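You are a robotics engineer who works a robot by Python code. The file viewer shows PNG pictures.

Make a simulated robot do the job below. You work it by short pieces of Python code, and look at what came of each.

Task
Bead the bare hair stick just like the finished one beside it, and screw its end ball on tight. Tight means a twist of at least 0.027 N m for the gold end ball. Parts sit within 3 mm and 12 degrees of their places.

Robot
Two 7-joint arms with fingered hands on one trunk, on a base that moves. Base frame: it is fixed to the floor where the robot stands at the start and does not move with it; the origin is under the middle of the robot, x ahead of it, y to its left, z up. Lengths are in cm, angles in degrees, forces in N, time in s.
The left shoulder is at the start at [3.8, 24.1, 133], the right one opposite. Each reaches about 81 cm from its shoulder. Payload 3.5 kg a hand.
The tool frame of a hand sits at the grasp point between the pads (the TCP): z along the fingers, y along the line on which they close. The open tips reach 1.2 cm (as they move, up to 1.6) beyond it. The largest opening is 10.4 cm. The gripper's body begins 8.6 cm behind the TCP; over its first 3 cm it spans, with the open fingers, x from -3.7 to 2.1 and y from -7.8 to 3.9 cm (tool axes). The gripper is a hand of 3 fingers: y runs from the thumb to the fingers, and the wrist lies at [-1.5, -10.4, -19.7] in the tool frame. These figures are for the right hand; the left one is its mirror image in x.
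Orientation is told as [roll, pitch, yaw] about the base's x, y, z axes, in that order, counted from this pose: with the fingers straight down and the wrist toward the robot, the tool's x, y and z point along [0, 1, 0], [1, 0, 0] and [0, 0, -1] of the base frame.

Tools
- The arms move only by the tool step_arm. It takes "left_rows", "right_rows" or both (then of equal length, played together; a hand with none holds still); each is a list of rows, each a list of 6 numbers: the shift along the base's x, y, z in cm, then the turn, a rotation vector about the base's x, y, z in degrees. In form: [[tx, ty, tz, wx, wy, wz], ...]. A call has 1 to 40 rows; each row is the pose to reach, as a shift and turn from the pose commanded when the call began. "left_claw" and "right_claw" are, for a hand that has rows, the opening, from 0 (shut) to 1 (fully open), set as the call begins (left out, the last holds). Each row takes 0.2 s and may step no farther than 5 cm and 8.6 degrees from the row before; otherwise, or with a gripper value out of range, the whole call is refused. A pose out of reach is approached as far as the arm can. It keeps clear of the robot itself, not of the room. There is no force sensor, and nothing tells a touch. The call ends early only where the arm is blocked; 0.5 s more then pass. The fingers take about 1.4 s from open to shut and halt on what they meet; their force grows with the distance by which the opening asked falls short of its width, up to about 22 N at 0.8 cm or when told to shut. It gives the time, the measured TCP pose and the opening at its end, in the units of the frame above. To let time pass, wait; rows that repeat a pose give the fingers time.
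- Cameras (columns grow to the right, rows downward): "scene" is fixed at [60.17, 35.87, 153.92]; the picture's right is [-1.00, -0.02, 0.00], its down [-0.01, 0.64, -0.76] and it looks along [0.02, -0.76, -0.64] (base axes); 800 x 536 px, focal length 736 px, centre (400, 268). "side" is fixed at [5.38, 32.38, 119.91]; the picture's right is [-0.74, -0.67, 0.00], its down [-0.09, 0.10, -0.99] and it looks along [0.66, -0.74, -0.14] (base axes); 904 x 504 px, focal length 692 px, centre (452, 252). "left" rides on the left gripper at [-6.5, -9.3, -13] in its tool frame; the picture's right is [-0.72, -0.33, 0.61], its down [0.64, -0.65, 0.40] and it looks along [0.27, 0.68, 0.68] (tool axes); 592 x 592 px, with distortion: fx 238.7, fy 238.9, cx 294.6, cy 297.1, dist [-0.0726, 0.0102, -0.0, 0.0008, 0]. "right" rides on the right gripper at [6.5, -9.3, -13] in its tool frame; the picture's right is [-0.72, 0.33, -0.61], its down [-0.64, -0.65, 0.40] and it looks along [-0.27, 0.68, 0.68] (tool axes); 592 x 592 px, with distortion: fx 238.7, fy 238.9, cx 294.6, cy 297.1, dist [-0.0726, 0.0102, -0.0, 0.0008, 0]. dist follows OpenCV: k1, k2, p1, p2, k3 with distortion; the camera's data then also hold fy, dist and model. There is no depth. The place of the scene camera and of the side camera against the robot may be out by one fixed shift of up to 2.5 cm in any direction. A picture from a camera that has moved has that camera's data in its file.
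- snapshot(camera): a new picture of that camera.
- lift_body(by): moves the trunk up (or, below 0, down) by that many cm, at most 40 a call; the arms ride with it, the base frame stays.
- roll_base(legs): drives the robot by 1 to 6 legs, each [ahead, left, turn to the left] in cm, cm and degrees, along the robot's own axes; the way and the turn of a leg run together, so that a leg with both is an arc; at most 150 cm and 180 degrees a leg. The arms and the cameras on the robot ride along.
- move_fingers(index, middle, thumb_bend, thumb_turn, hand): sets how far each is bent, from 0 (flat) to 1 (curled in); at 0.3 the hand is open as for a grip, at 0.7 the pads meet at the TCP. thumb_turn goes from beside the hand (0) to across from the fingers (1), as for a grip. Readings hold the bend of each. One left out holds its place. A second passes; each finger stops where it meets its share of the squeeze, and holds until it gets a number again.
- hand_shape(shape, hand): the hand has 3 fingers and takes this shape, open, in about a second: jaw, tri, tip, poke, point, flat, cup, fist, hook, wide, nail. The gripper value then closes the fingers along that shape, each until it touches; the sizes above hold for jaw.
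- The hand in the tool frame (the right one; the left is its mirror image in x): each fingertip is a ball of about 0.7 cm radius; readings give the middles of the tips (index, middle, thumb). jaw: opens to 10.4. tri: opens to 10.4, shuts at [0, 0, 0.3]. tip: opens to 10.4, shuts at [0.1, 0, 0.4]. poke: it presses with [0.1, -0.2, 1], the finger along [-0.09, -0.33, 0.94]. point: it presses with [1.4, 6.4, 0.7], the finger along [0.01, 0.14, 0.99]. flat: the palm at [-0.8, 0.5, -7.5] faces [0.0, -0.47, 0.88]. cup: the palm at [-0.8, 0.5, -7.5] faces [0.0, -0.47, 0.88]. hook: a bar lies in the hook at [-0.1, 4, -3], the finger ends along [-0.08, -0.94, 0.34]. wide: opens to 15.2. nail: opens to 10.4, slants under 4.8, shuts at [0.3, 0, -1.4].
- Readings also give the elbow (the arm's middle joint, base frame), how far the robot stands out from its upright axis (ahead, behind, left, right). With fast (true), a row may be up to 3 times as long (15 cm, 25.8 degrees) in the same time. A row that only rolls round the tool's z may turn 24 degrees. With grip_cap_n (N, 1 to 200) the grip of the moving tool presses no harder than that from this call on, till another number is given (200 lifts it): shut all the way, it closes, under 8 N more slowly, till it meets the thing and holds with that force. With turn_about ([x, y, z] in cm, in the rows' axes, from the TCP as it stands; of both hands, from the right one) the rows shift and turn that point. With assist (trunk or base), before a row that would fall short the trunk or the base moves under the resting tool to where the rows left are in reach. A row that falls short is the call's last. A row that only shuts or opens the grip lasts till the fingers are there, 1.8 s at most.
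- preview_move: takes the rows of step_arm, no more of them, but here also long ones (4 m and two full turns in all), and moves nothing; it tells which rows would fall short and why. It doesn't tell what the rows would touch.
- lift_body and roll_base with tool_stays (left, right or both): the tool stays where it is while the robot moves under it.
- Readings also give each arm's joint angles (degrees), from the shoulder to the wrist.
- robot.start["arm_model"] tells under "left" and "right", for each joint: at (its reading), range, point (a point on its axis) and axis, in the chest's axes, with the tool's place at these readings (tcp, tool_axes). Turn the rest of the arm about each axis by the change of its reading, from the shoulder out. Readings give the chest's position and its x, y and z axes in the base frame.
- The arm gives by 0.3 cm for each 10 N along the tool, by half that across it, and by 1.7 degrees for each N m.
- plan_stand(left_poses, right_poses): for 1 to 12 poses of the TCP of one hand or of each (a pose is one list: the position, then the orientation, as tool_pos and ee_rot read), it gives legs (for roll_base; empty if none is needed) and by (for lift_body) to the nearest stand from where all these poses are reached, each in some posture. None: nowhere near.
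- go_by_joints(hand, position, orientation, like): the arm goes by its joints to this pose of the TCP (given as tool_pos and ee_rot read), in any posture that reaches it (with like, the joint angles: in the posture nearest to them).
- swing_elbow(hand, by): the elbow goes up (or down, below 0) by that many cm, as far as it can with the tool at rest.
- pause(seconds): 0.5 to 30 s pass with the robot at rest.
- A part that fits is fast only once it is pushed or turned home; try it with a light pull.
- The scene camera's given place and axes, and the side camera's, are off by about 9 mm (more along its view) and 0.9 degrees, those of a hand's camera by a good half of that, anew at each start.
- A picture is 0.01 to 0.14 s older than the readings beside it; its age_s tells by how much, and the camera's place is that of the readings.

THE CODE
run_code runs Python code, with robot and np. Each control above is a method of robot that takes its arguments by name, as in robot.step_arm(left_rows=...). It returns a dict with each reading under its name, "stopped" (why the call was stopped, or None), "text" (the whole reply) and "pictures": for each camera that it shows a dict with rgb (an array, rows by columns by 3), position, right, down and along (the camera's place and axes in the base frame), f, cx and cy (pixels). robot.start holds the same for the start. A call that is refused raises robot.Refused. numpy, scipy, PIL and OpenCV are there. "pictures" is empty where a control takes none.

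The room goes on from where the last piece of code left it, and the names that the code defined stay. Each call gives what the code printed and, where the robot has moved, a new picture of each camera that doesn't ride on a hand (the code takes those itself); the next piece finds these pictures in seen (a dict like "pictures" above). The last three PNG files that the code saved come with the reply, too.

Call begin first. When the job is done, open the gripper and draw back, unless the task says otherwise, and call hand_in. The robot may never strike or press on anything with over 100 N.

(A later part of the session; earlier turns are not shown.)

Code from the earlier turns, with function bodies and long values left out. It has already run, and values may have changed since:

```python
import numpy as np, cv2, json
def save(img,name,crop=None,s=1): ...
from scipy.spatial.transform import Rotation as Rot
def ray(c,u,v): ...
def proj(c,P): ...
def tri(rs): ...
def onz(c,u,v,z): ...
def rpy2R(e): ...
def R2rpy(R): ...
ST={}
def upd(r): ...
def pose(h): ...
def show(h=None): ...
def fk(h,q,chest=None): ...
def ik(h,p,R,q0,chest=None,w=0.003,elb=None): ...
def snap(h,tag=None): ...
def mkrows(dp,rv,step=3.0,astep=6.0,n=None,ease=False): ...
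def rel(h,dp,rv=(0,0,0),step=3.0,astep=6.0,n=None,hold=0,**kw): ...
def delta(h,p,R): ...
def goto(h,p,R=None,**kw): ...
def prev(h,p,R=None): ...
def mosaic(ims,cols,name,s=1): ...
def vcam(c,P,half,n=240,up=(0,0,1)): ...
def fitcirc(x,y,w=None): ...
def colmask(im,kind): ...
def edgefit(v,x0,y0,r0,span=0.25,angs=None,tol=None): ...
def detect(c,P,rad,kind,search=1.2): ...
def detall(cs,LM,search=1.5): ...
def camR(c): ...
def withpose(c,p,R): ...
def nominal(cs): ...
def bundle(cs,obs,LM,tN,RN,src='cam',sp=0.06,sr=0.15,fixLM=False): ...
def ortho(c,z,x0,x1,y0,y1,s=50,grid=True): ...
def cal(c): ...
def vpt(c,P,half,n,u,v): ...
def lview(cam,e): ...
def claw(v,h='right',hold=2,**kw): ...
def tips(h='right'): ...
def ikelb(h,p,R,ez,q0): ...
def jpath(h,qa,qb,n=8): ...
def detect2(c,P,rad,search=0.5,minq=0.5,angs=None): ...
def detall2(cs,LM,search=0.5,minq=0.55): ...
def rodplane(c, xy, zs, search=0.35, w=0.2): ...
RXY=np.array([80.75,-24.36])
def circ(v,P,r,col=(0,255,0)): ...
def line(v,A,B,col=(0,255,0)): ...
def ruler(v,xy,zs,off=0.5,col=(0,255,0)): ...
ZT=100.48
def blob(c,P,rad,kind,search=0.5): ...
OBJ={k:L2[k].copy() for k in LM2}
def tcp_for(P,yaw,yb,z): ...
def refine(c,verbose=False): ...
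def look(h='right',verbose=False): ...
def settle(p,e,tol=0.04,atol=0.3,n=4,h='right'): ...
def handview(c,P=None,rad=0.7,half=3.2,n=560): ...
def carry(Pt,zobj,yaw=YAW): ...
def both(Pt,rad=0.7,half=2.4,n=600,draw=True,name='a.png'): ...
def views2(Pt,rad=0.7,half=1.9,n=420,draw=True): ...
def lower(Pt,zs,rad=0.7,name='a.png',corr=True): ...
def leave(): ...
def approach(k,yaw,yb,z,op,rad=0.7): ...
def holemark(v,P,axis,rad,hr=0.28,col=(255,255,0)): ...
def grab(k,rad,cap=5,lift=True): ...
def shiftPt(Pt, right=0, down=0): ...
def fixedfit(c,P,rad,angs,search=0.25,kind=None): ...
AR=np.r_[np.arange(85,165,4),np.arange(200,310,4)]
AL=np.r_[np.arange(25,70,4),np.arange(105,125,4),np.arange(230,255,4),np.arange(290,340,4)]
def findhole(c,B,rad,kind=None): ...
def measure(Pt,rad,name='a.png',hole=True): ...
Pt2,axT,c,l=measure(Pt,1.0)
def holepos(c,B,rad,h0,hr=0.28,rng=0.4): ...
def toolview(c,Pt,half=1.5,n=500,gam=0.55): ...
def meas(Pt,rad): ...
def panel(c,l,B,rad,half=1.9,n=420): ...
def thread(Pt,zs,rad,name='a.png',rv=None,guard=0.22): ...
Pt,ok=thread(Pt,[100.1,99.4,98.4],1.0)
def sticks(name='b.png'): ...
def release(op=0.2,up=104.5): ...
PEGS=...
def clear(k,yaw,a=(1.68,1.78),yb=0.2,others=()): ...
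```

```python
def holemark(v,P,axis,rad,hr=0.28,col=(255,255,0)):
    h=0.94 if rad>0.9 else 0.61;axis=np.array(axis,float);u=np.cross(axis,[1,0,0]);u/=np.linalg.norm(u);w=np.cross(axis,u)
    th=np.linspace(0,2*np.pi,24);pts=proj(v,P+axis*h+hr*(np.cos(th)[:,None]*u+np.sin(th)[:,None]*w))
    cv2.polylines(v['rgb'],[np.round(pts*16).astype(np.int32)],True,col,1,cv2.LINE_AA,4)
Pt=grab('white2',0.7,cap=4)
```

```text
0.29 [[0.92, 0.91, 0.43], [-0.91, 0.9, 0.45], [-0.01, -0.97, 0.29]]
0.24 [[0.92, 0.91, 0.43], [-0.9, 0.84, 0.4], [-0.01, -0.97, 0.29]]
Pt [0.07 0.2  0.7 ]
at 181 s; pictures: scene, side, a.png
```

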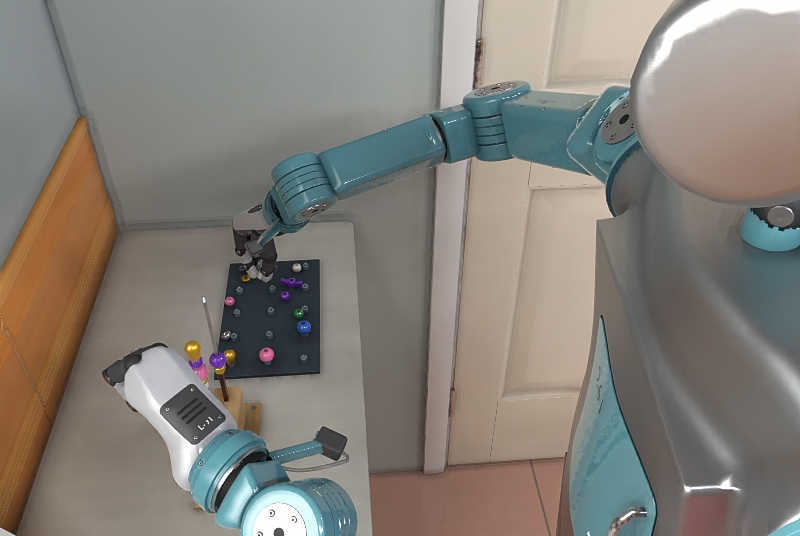

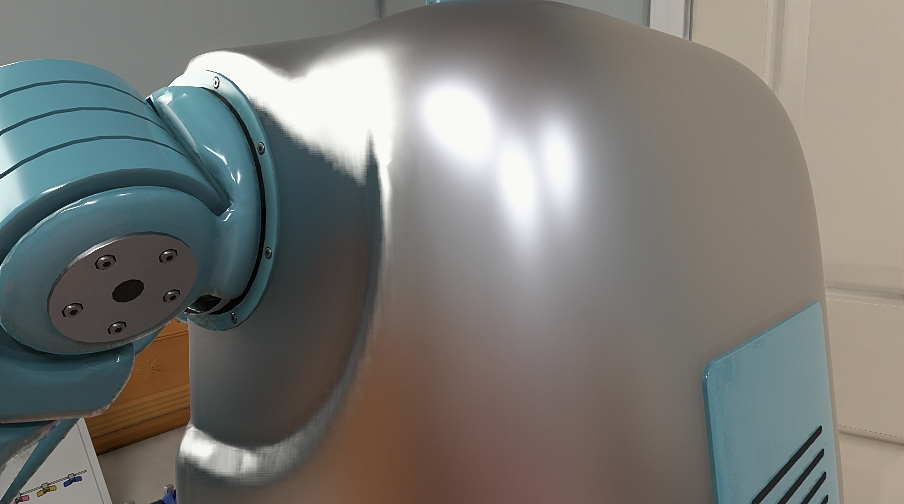

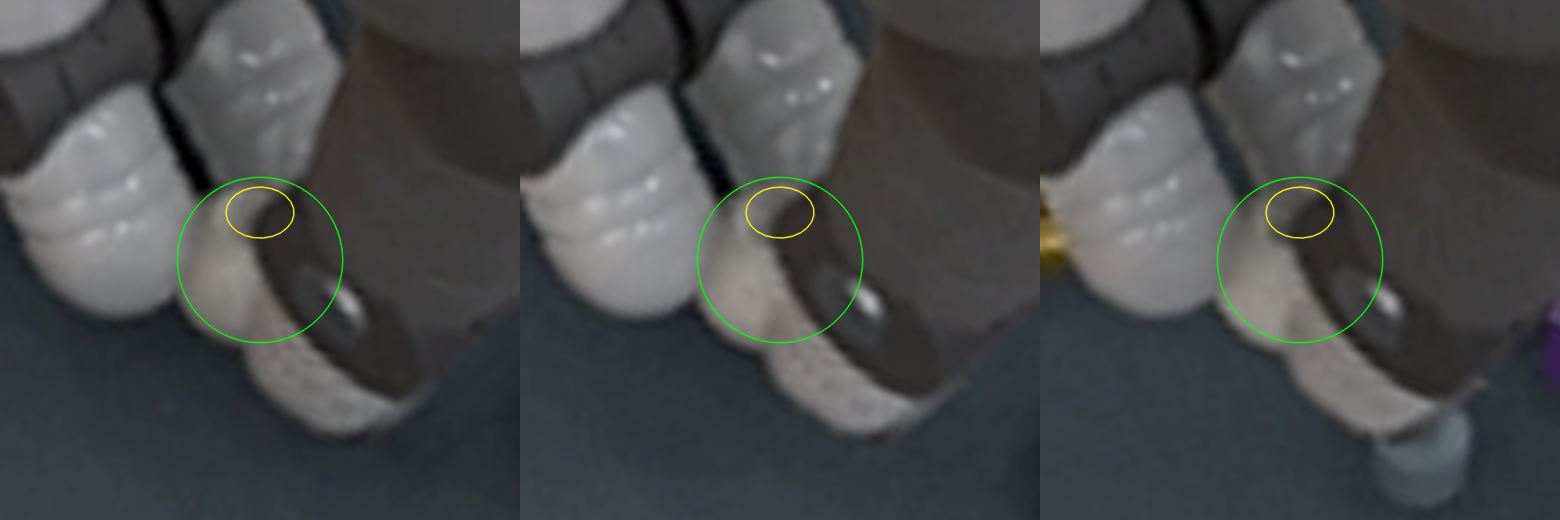

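```python
def rodxy(cs,zs=(97.5,98.2,98.9),upd_=True):
    global RXY
    A=[];B=[]
    for k in cs:
        r,o=rodplane(k,RXY,zs,search=0.16,w=0.19);A.append(r);B.append(np.nanmedian(o[:,0]));print('  rod off',o[:,0])
    d=np.linalg.lstsq(np.array(A),np.array(B),rcond=None)[0];print('rod',RXY+d)
    if upd_ and np.linalg.norm(d)<0.25: RXY=RXY+d
Pt=shiftPt(Pt,-0.01,0.06)
c=carry(Pt,102.2)
c,l,P=both(Pt,0.7);print(P,Pt);rodxy([c,l])
```

```text
settled 2 err [0.01 0.1  0.06] [-0.3   0.18  0.08] 7
[ 80.74 -24.43 102.16] [0.12 0.14 0.7 ]
  rod off [0. 0. 0.]
  rod off [-0.03 -0.02 -0.02]
rod [ 80.77 -24.36]
at 188 s; pictures: scene, side, a.png
```

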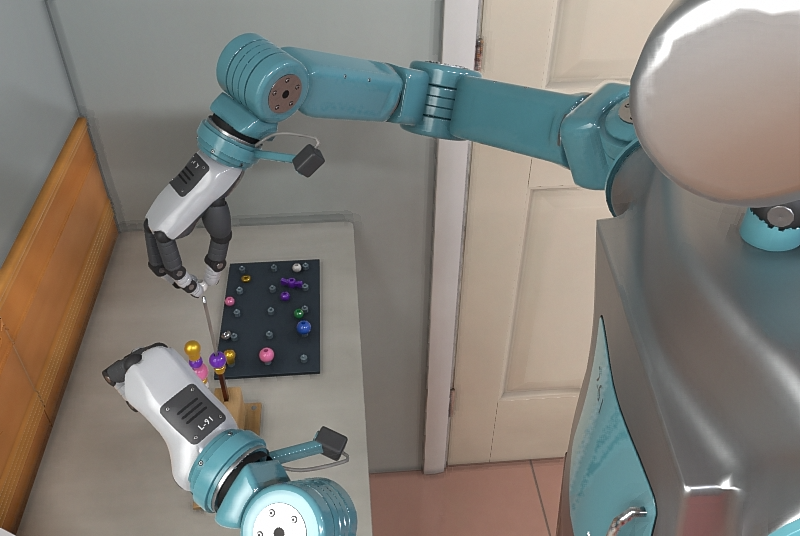

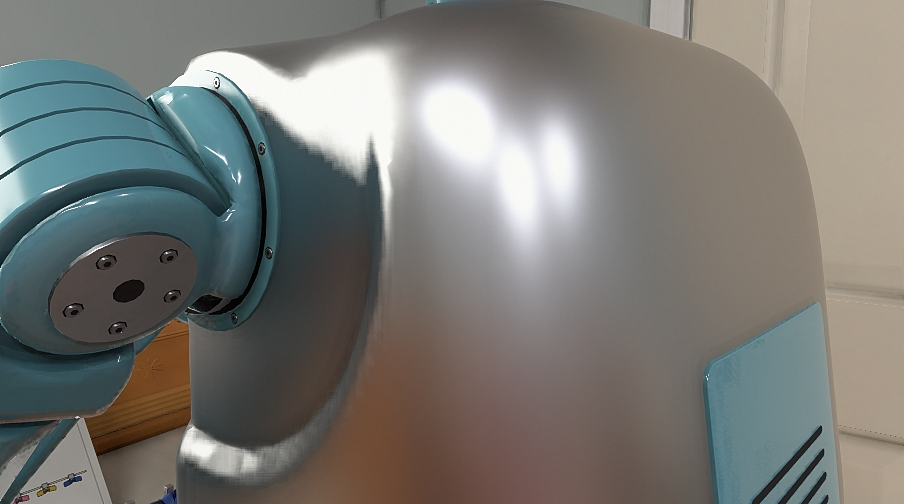

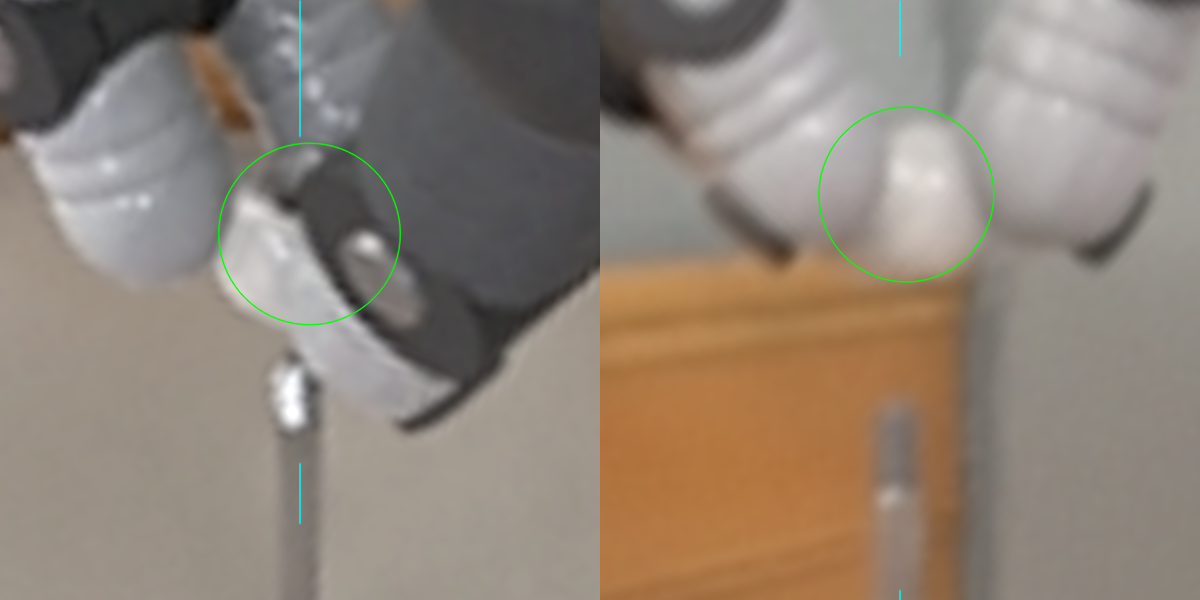

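```python
def stretch(im,lo=2,hi=99.5):
    a,b=np.percentile(im,[lo,hi]);return np.clip((im-a)/(b-a)*255,0,255).astype(np.uint8)
def inspect(c,l,B,rad,ax=(0,0,1),name='a.png'):
    ims=[];raw=[]
    for k in(c,l):
        v=vcam(k,B,1.4,480);v['rgb']=stretch(v['rgb'].astype(float));raw.append(v['rgb'].copy());circ(v,B,rad);holemark(v,B,ax,rad);ims.append(v['rgb'])
    sc=robot.snapshot(camera='scene')['pictures']['scene']['rgb']
    u,w=204,int(round(297-(B[2]-ZT)*7.2))
    s=cv2.resize(sc[w-16:w+16,u-16:u+16],(480,480),interpolation=cv2.INTER_CUBIC)
    mosaic(raw+[s]+ims,3,name)
Pt=shiftPt(Pt,-0.05,0.08);print(Pt)
inspect(c,l,c['tp']+c['tR']@Pt,0.7)
```

```text
[0.22 0.08 0.7 ]
at 188 s; pictures: a.png
```

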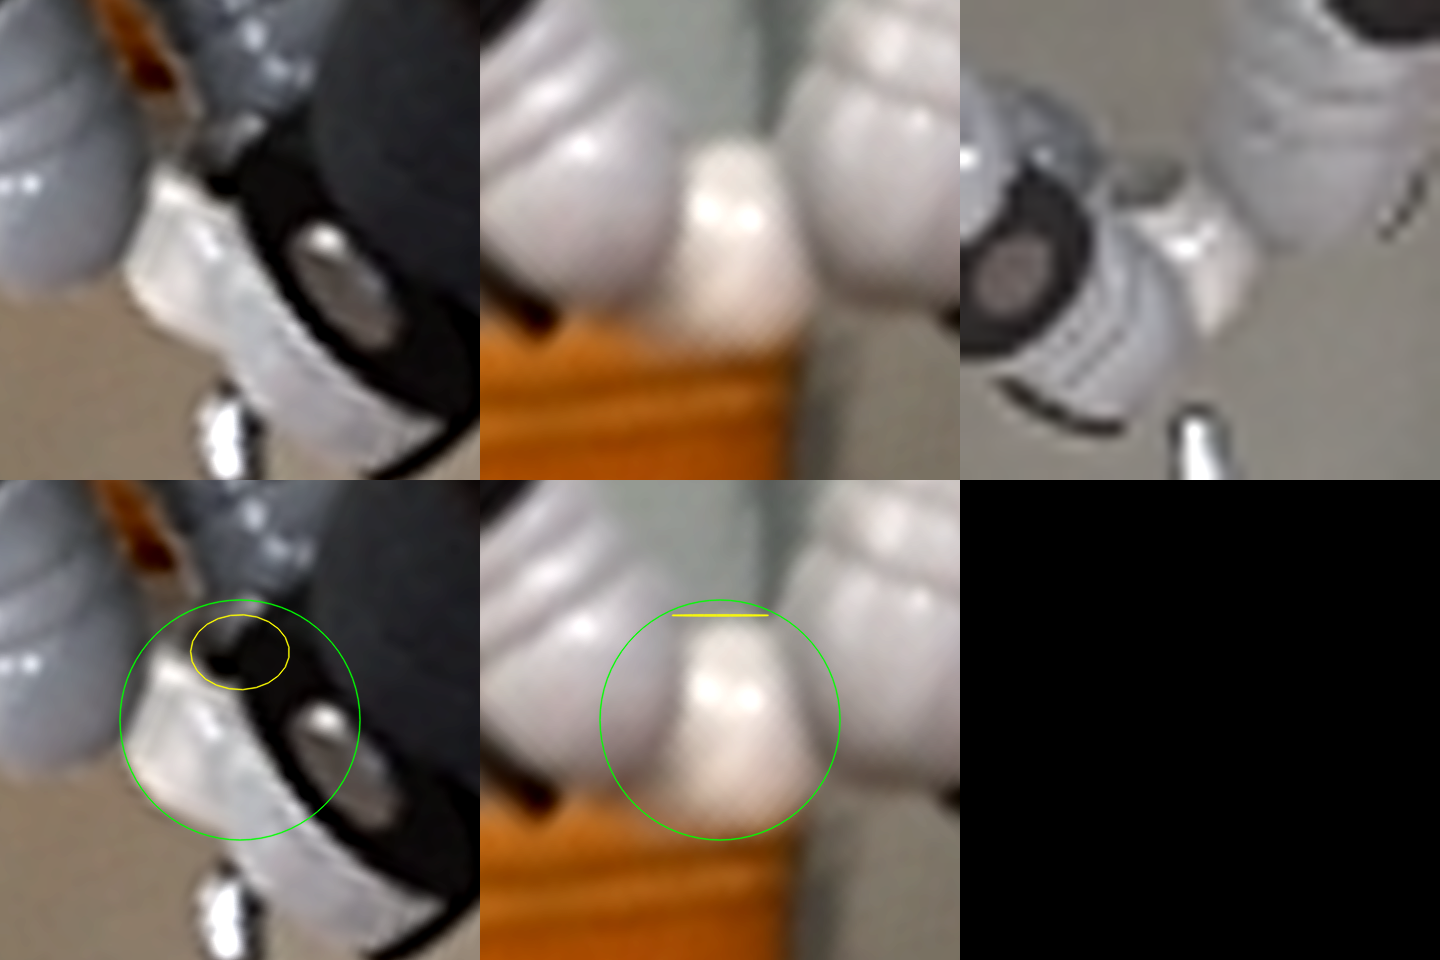

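```python
def rotabout(Pt,rv):
    c=look();B=c['tp']+c['tR']@Pt;Rn=Rot.from_rotvec(rv,degrees=True).as_matrix()@c['tR']
    rel('right',B-Rn@Pt-c['tp'],rv,astep=2,hold=1)
def thread0(Pt,zs,rad,name='a.png',fit=False):
    top=[];bot=[];c=look();B=c['tp']+c['tR']@Pt
    for z in zs:
        rel('right',np.r_[RXY,z]-B,step=0.2,hold=1)
        c=look();l=look('left');B=c['tp']+c['tR']@Pt
        ims=panel(c,l,B,rad,half=1.6);top.append(stretch(ims[0].astype(float)));bot.append(stretch(ims[1].astype(float)))
        print(z,'bead',B,'w',ST['right_gripper_width'],ST['right_fingertips'])
    mosaic(top+bot,len(top),name);return c,l,B
rotabout(Pt,[4,-5.5,0])
c,l,B=thread0(Pt,[101.5,101.25,100.9],0.7)
```

```text
101.5 bead [ 80.78 -24.36 101.44] w 0.25 [[0.92, 0.91, 0.43], [-0.9, 0.84, 0.4], [0.12, -0.97, 0.28]]
101.25 bead [ 80.82 -24.34 101.32] w 0.25 [[0.92, 0.91, 0.43], [-0.9, 0.84, 0.4], [0.12, -0.97, 0.28]]
100.9 bead [ 80.77 -24.39 100.84] w 0.25 [[0.92, 0.91, 0.43], [-0.9, 0.84, 0.4], [0.12, -0.97, 0.28]]
at 192 s; pictures: scene, side, a.png
```

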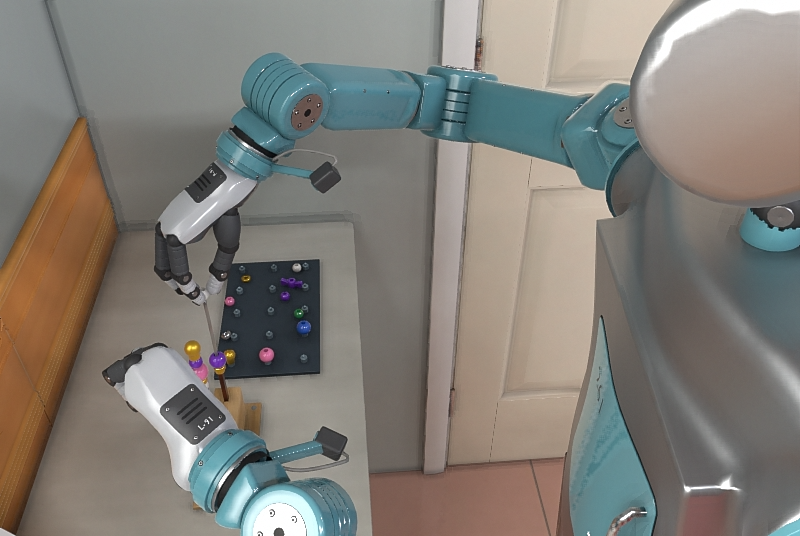

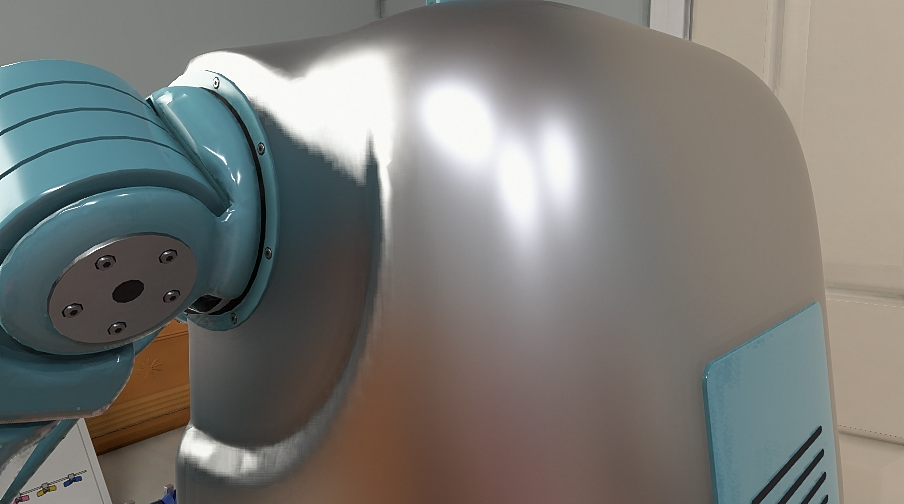

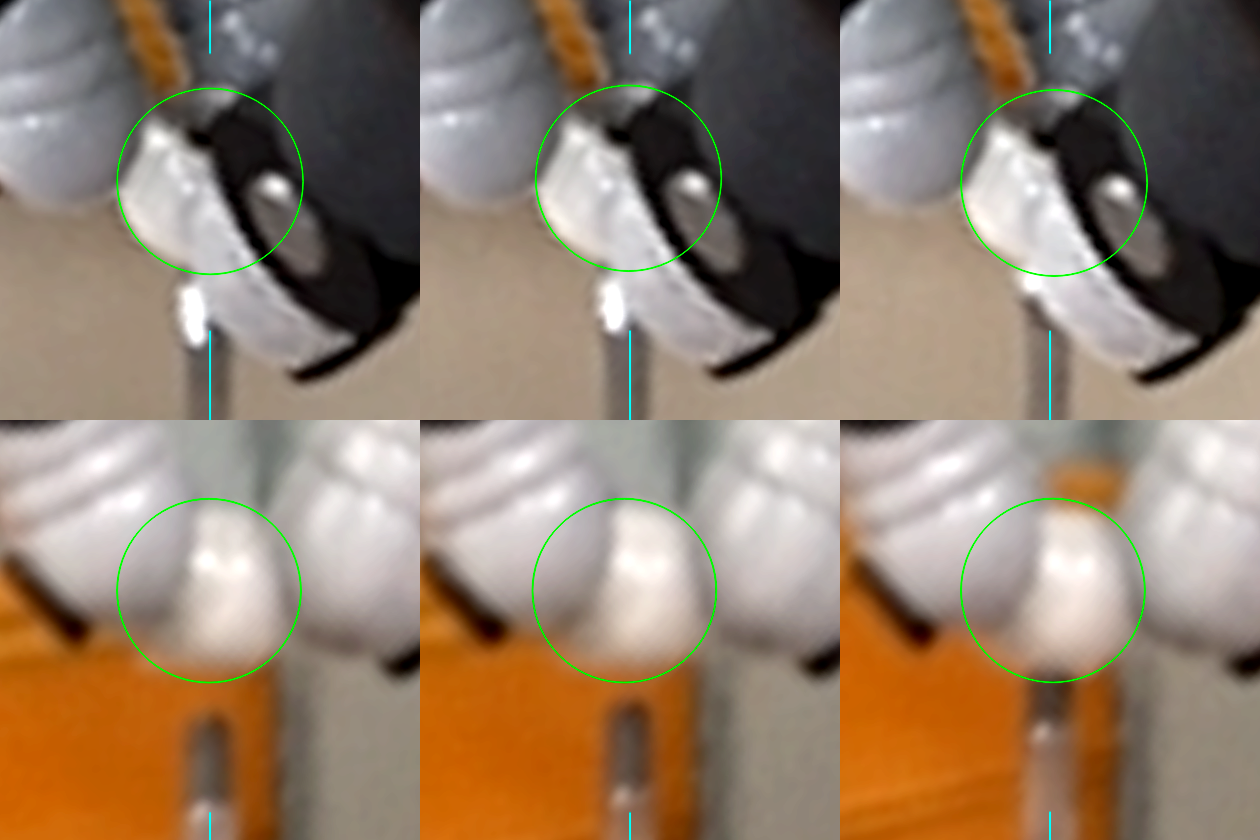

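```python
c,l,B=thread0(Pt,[100.4,99.8,99.0],0.7)
```

```text
100.4 bead [ 80.76 -24.38 100.44] w 0.25 [[0.92, 0.91, 0.43], [-0.9, 0.84, 0.4], [0.12, -0.97, 0.28]]
99.8 bead [ 80.76 -24.24  99.77] w 0.25 [[0.92, 0.91, 0.43], [-0.9, 0.84, 0.4], [0.12, -0.97, 0.28]]
99.0 bead [ 80.73 -24.46  99.02] w 0.25 [[0.92, 0.91, 0.43], [-0.9, 0.84, 0.4], [0.12, -0.97, 0.28]]
at 195 s; pictures: scene, side, a.png
```

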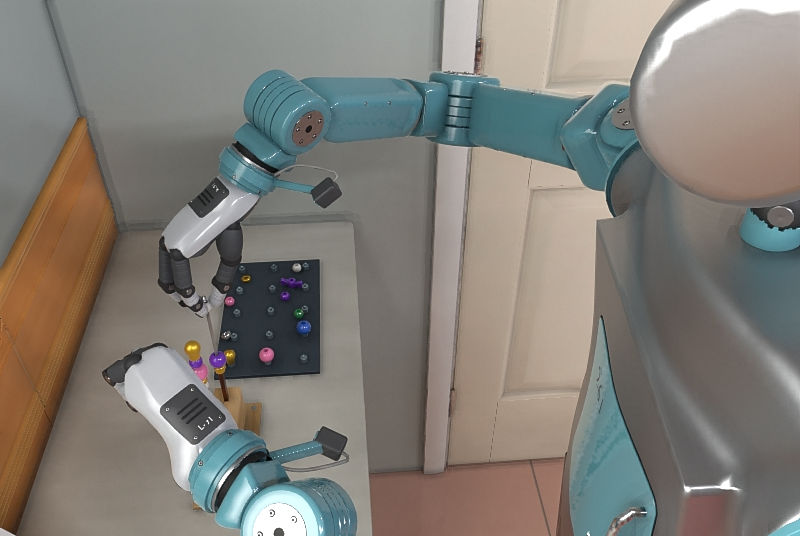

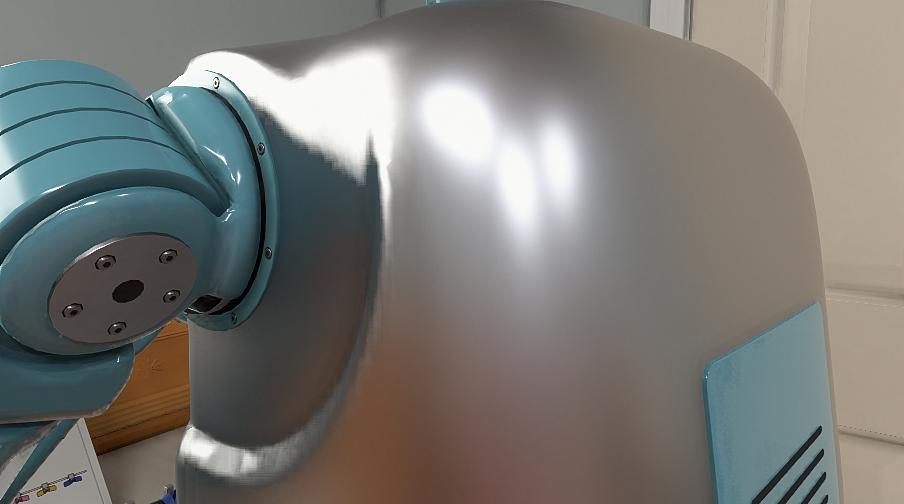

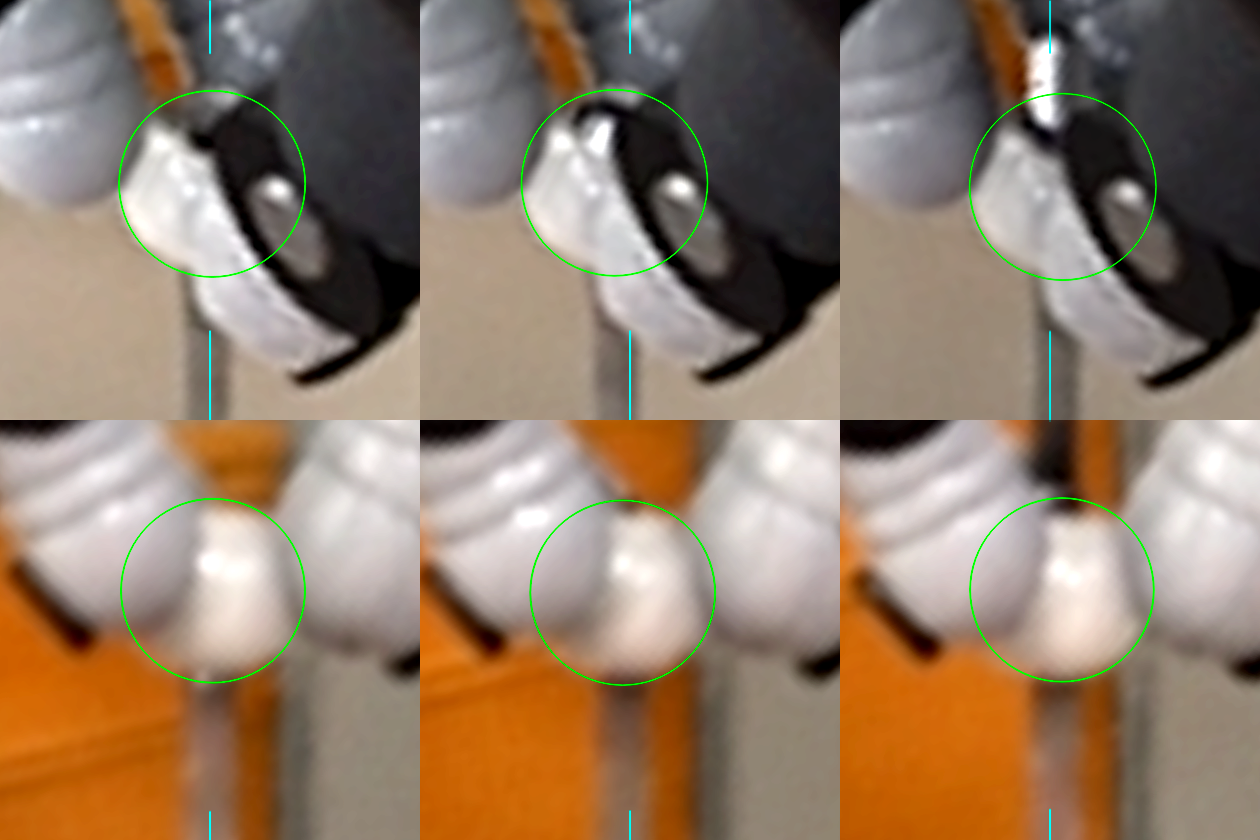

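```python
release(0.2)
c=approach('pink',10,0.15,79.7,0.19,0.7)
```

```text
settled 1 err [ 0.03 -0.06 -0.06] [0.12 0.07 0.42] 6
settled 1 err [ 0.03 -0.02 -0.01] [ 0.15  0.03 -0.14] 6
at [ 85.14 -46.68  79.77] want [ 85.17 -46.7   79.7 ] [-0.13  0.08 10.12] elbow [47.68, -52.41, 105.22]
at 208 s; pictures: scene, side, b.png, a.png
```

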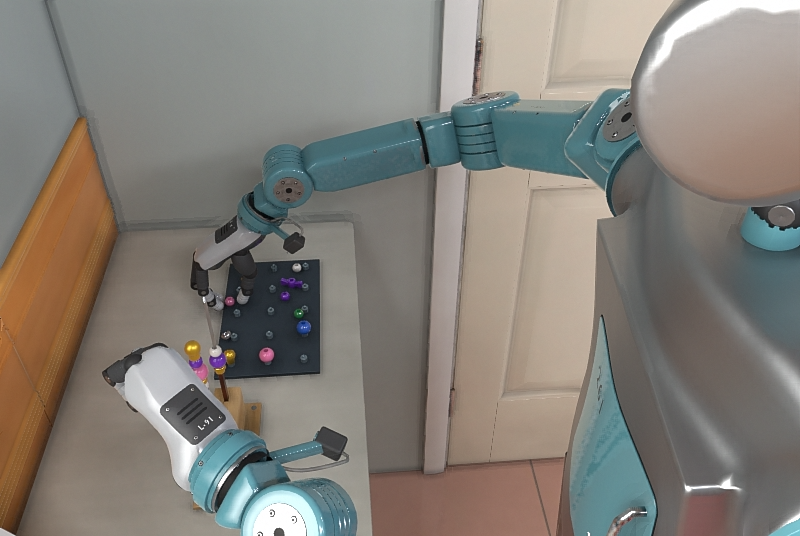

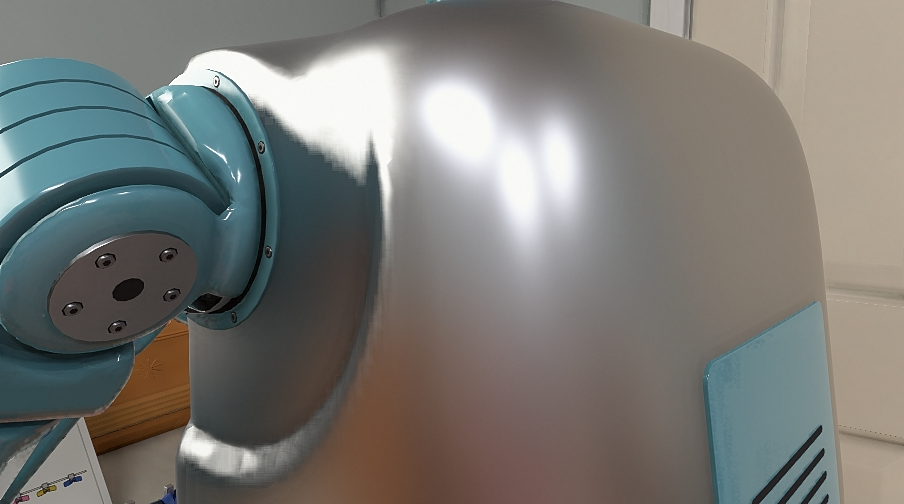

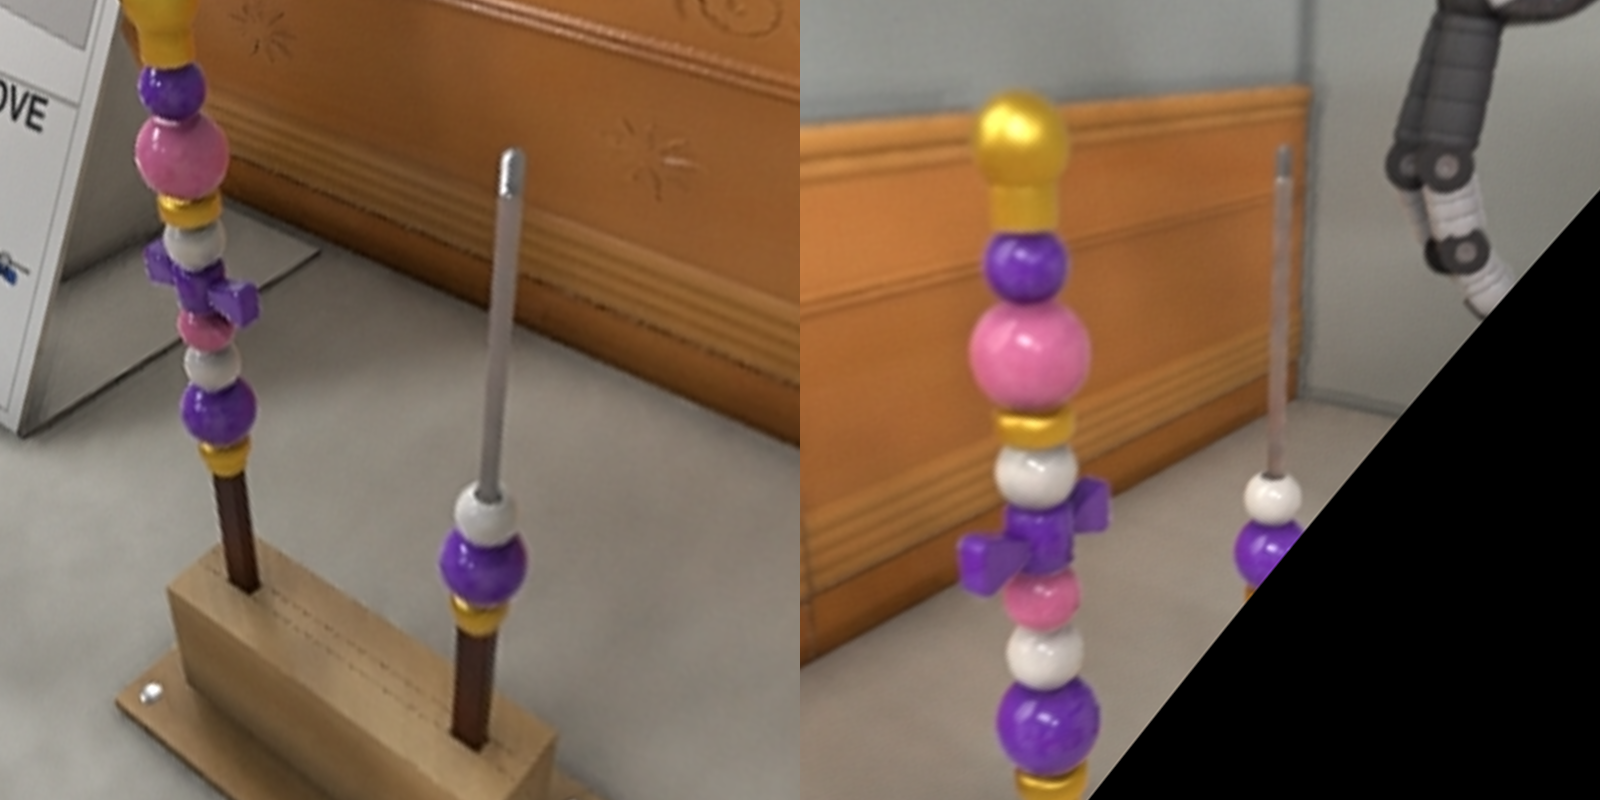

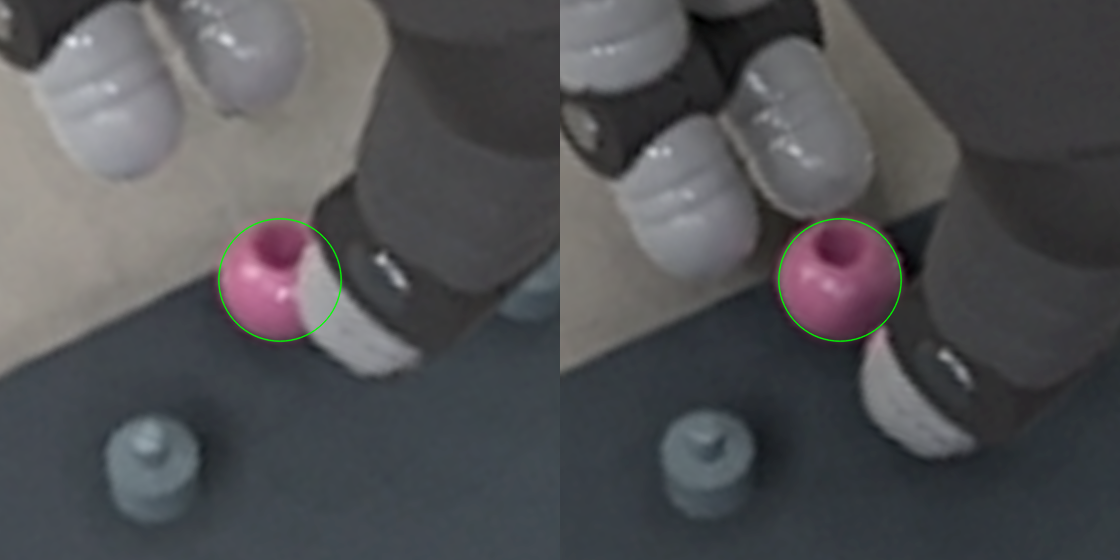

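```python
rel('right',[0.03,-0.02,-0.09],hold=1);c=look();print(c['tp'])
Pt=grab('pink',0.7,cap=4)
```

```text
[ 85.24 -46.72  79.8 ]
0.2 [[0.84, 0.93, 0.38], [-0.89, 0.83, 0.41], [0.0, -1.26, 0.42]]
0.28 [[0.84, 0.93, 0.38], [-0.89, 0.83, 0.41], [0.07, -1.17, 0.45]]
Pt [0.07 0.12 0.75]
at 213 s; pictures: scene, side, a.png
```

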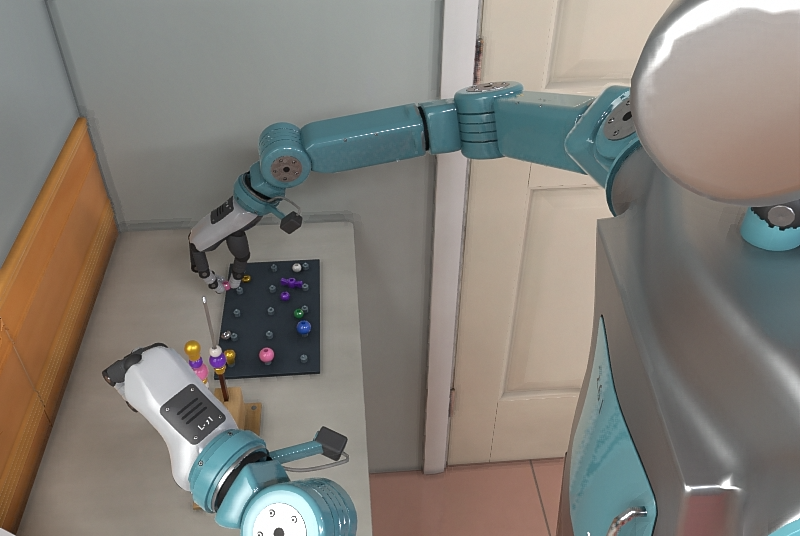

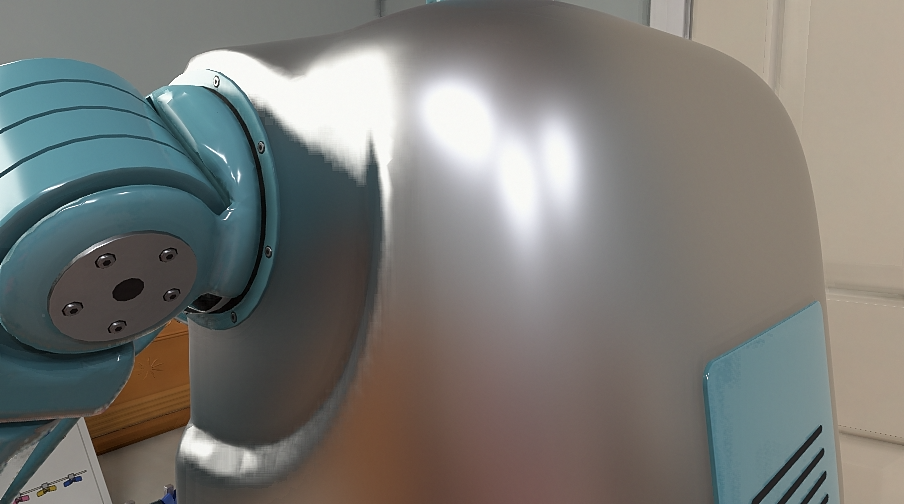

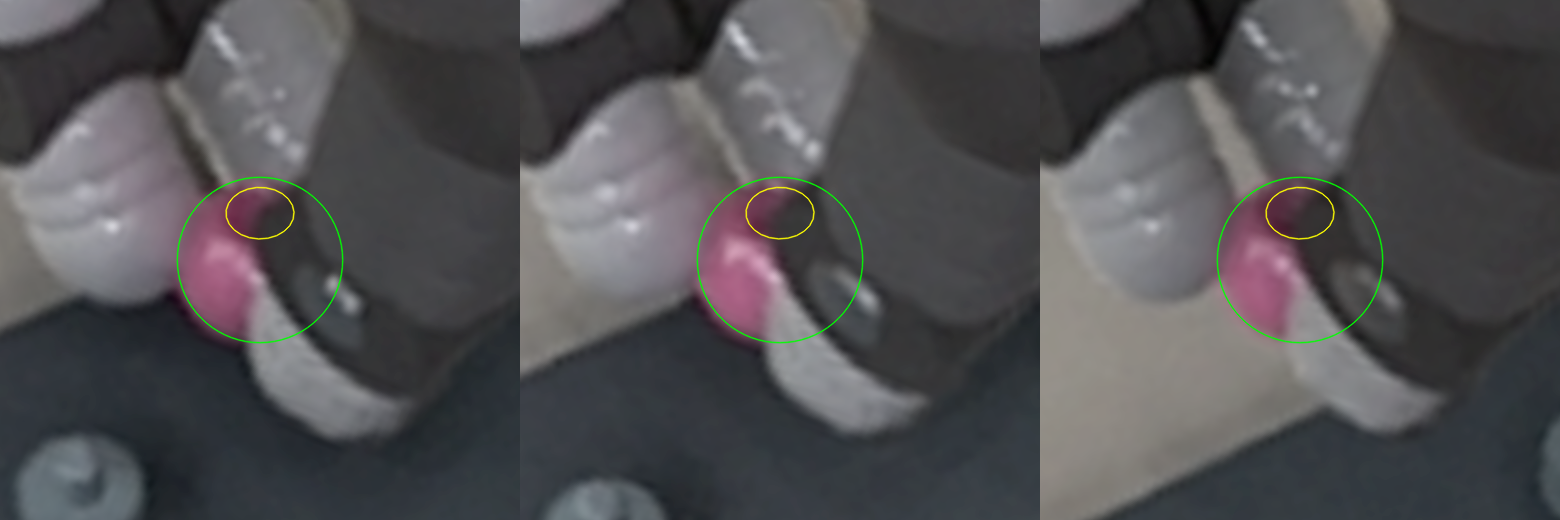

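```python
Pt=shiftPt(Pt,-0.02,0.03)
c=carry(Pt,102.1)
c=look();l=look('left');rodxy([c,l])
AR=np.r_[np.arange(95,165,4),np.arange(215,275,4)]
P=c['tp']+c['tR']@Pt
B,e=tri([fixedfit(c,P,0.7,AR,0.18),fixedfit(l,P,0.7,AL,0.18)]);print(P,B,e,c['tR'].T@(B-c['tp']))
inspect(c,l,B,0.7)
```

```text
settled 2 err [ 0.05 -0.03 -0.04] [-0.26  0.26 -0.08] 6
  rod off [0.   0.01 0.02]
  rod off [0.06 0.06 0.07]
rod [ 80.71 -24.37]
[ 80.73 -24.32 102.15] [ 80.84 -24.28 102.07] [0.06, 0.06] [0.07 0.21 0.82]
at 220 s; pictures: scene, side, a.png
```

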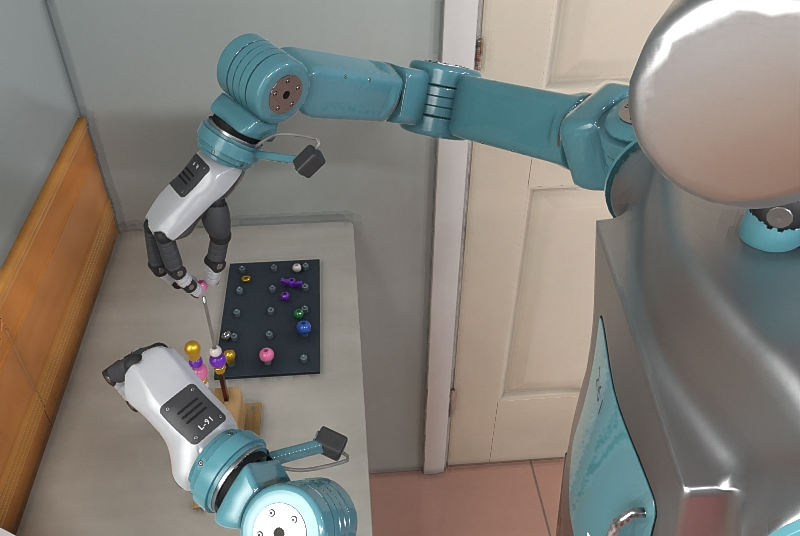

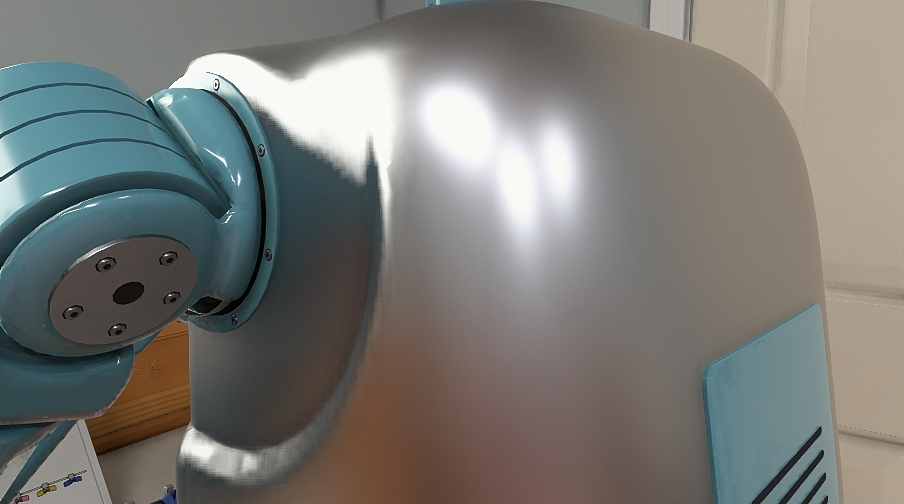

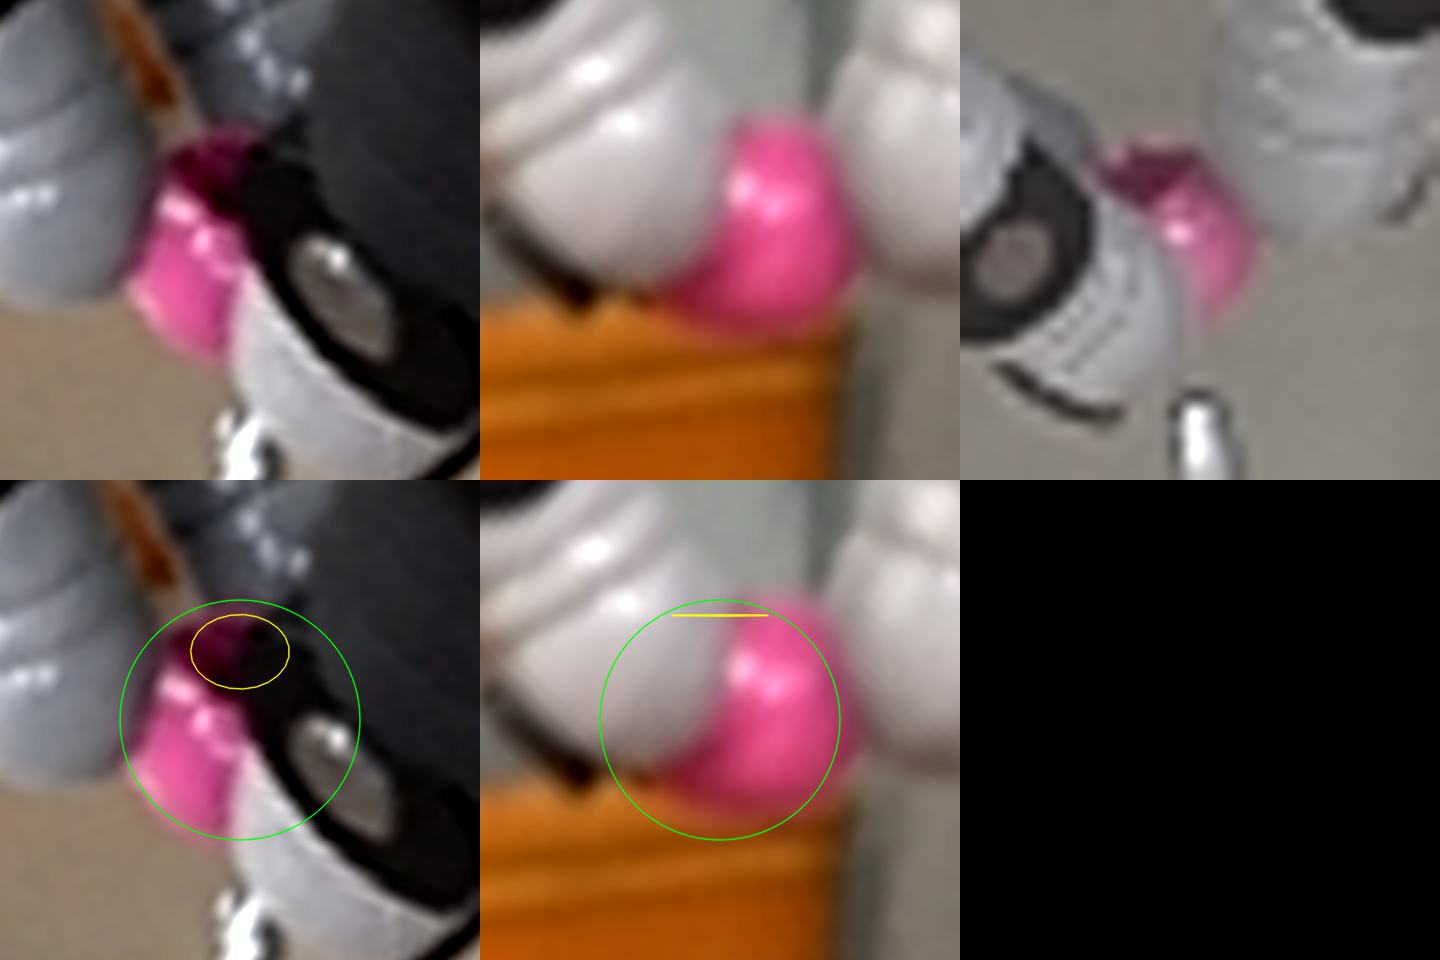

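```python
def manual(c,l,B,uvR,uvL):
    B2,e=tri([ray(vcam(c,B,1.4,480),*uvR),ray(vcam(l,B,1.4,480),uvL[0]-480,uvL[1])]);Pt=c['tR'].T@(B2-c['tp']);print(B2,e,Pt);return Pt
Pt=manual(c,l,B,(243,245),(745,228))
rotabout(Pt,[3,-3,0])
c,l,B=thread0(Pt,[101.5,101.25,100.85],0.7)
```

```text
[ 80.71 -24.31 102.16] [0.02, 0.02] [0.12 0.08 0.74]
101.5 bead [ 80.71 -24.33 101.5 ] w 0.05 [[0.82, 0.77, 0.4], [-0.89, 0.83, 0.41], [0.07, -1.17, 0.45]]
101.25 bead [ 80.67 -24.48 101.3 ] w 0.05 [[0.82, 0.77, 0.4], [-0.89, 0.83, 0.41], [0.07, -1.17, 0.45]]
100.85 bead [ 80.68 -24.29 100.85] w 0.05 [[0.82, 0.77, 0.4], [-0.89, 0.83, 0.41], [0.07, -1.17, 0.45]]
at 224 s; pictures: scene, side, a.png
```

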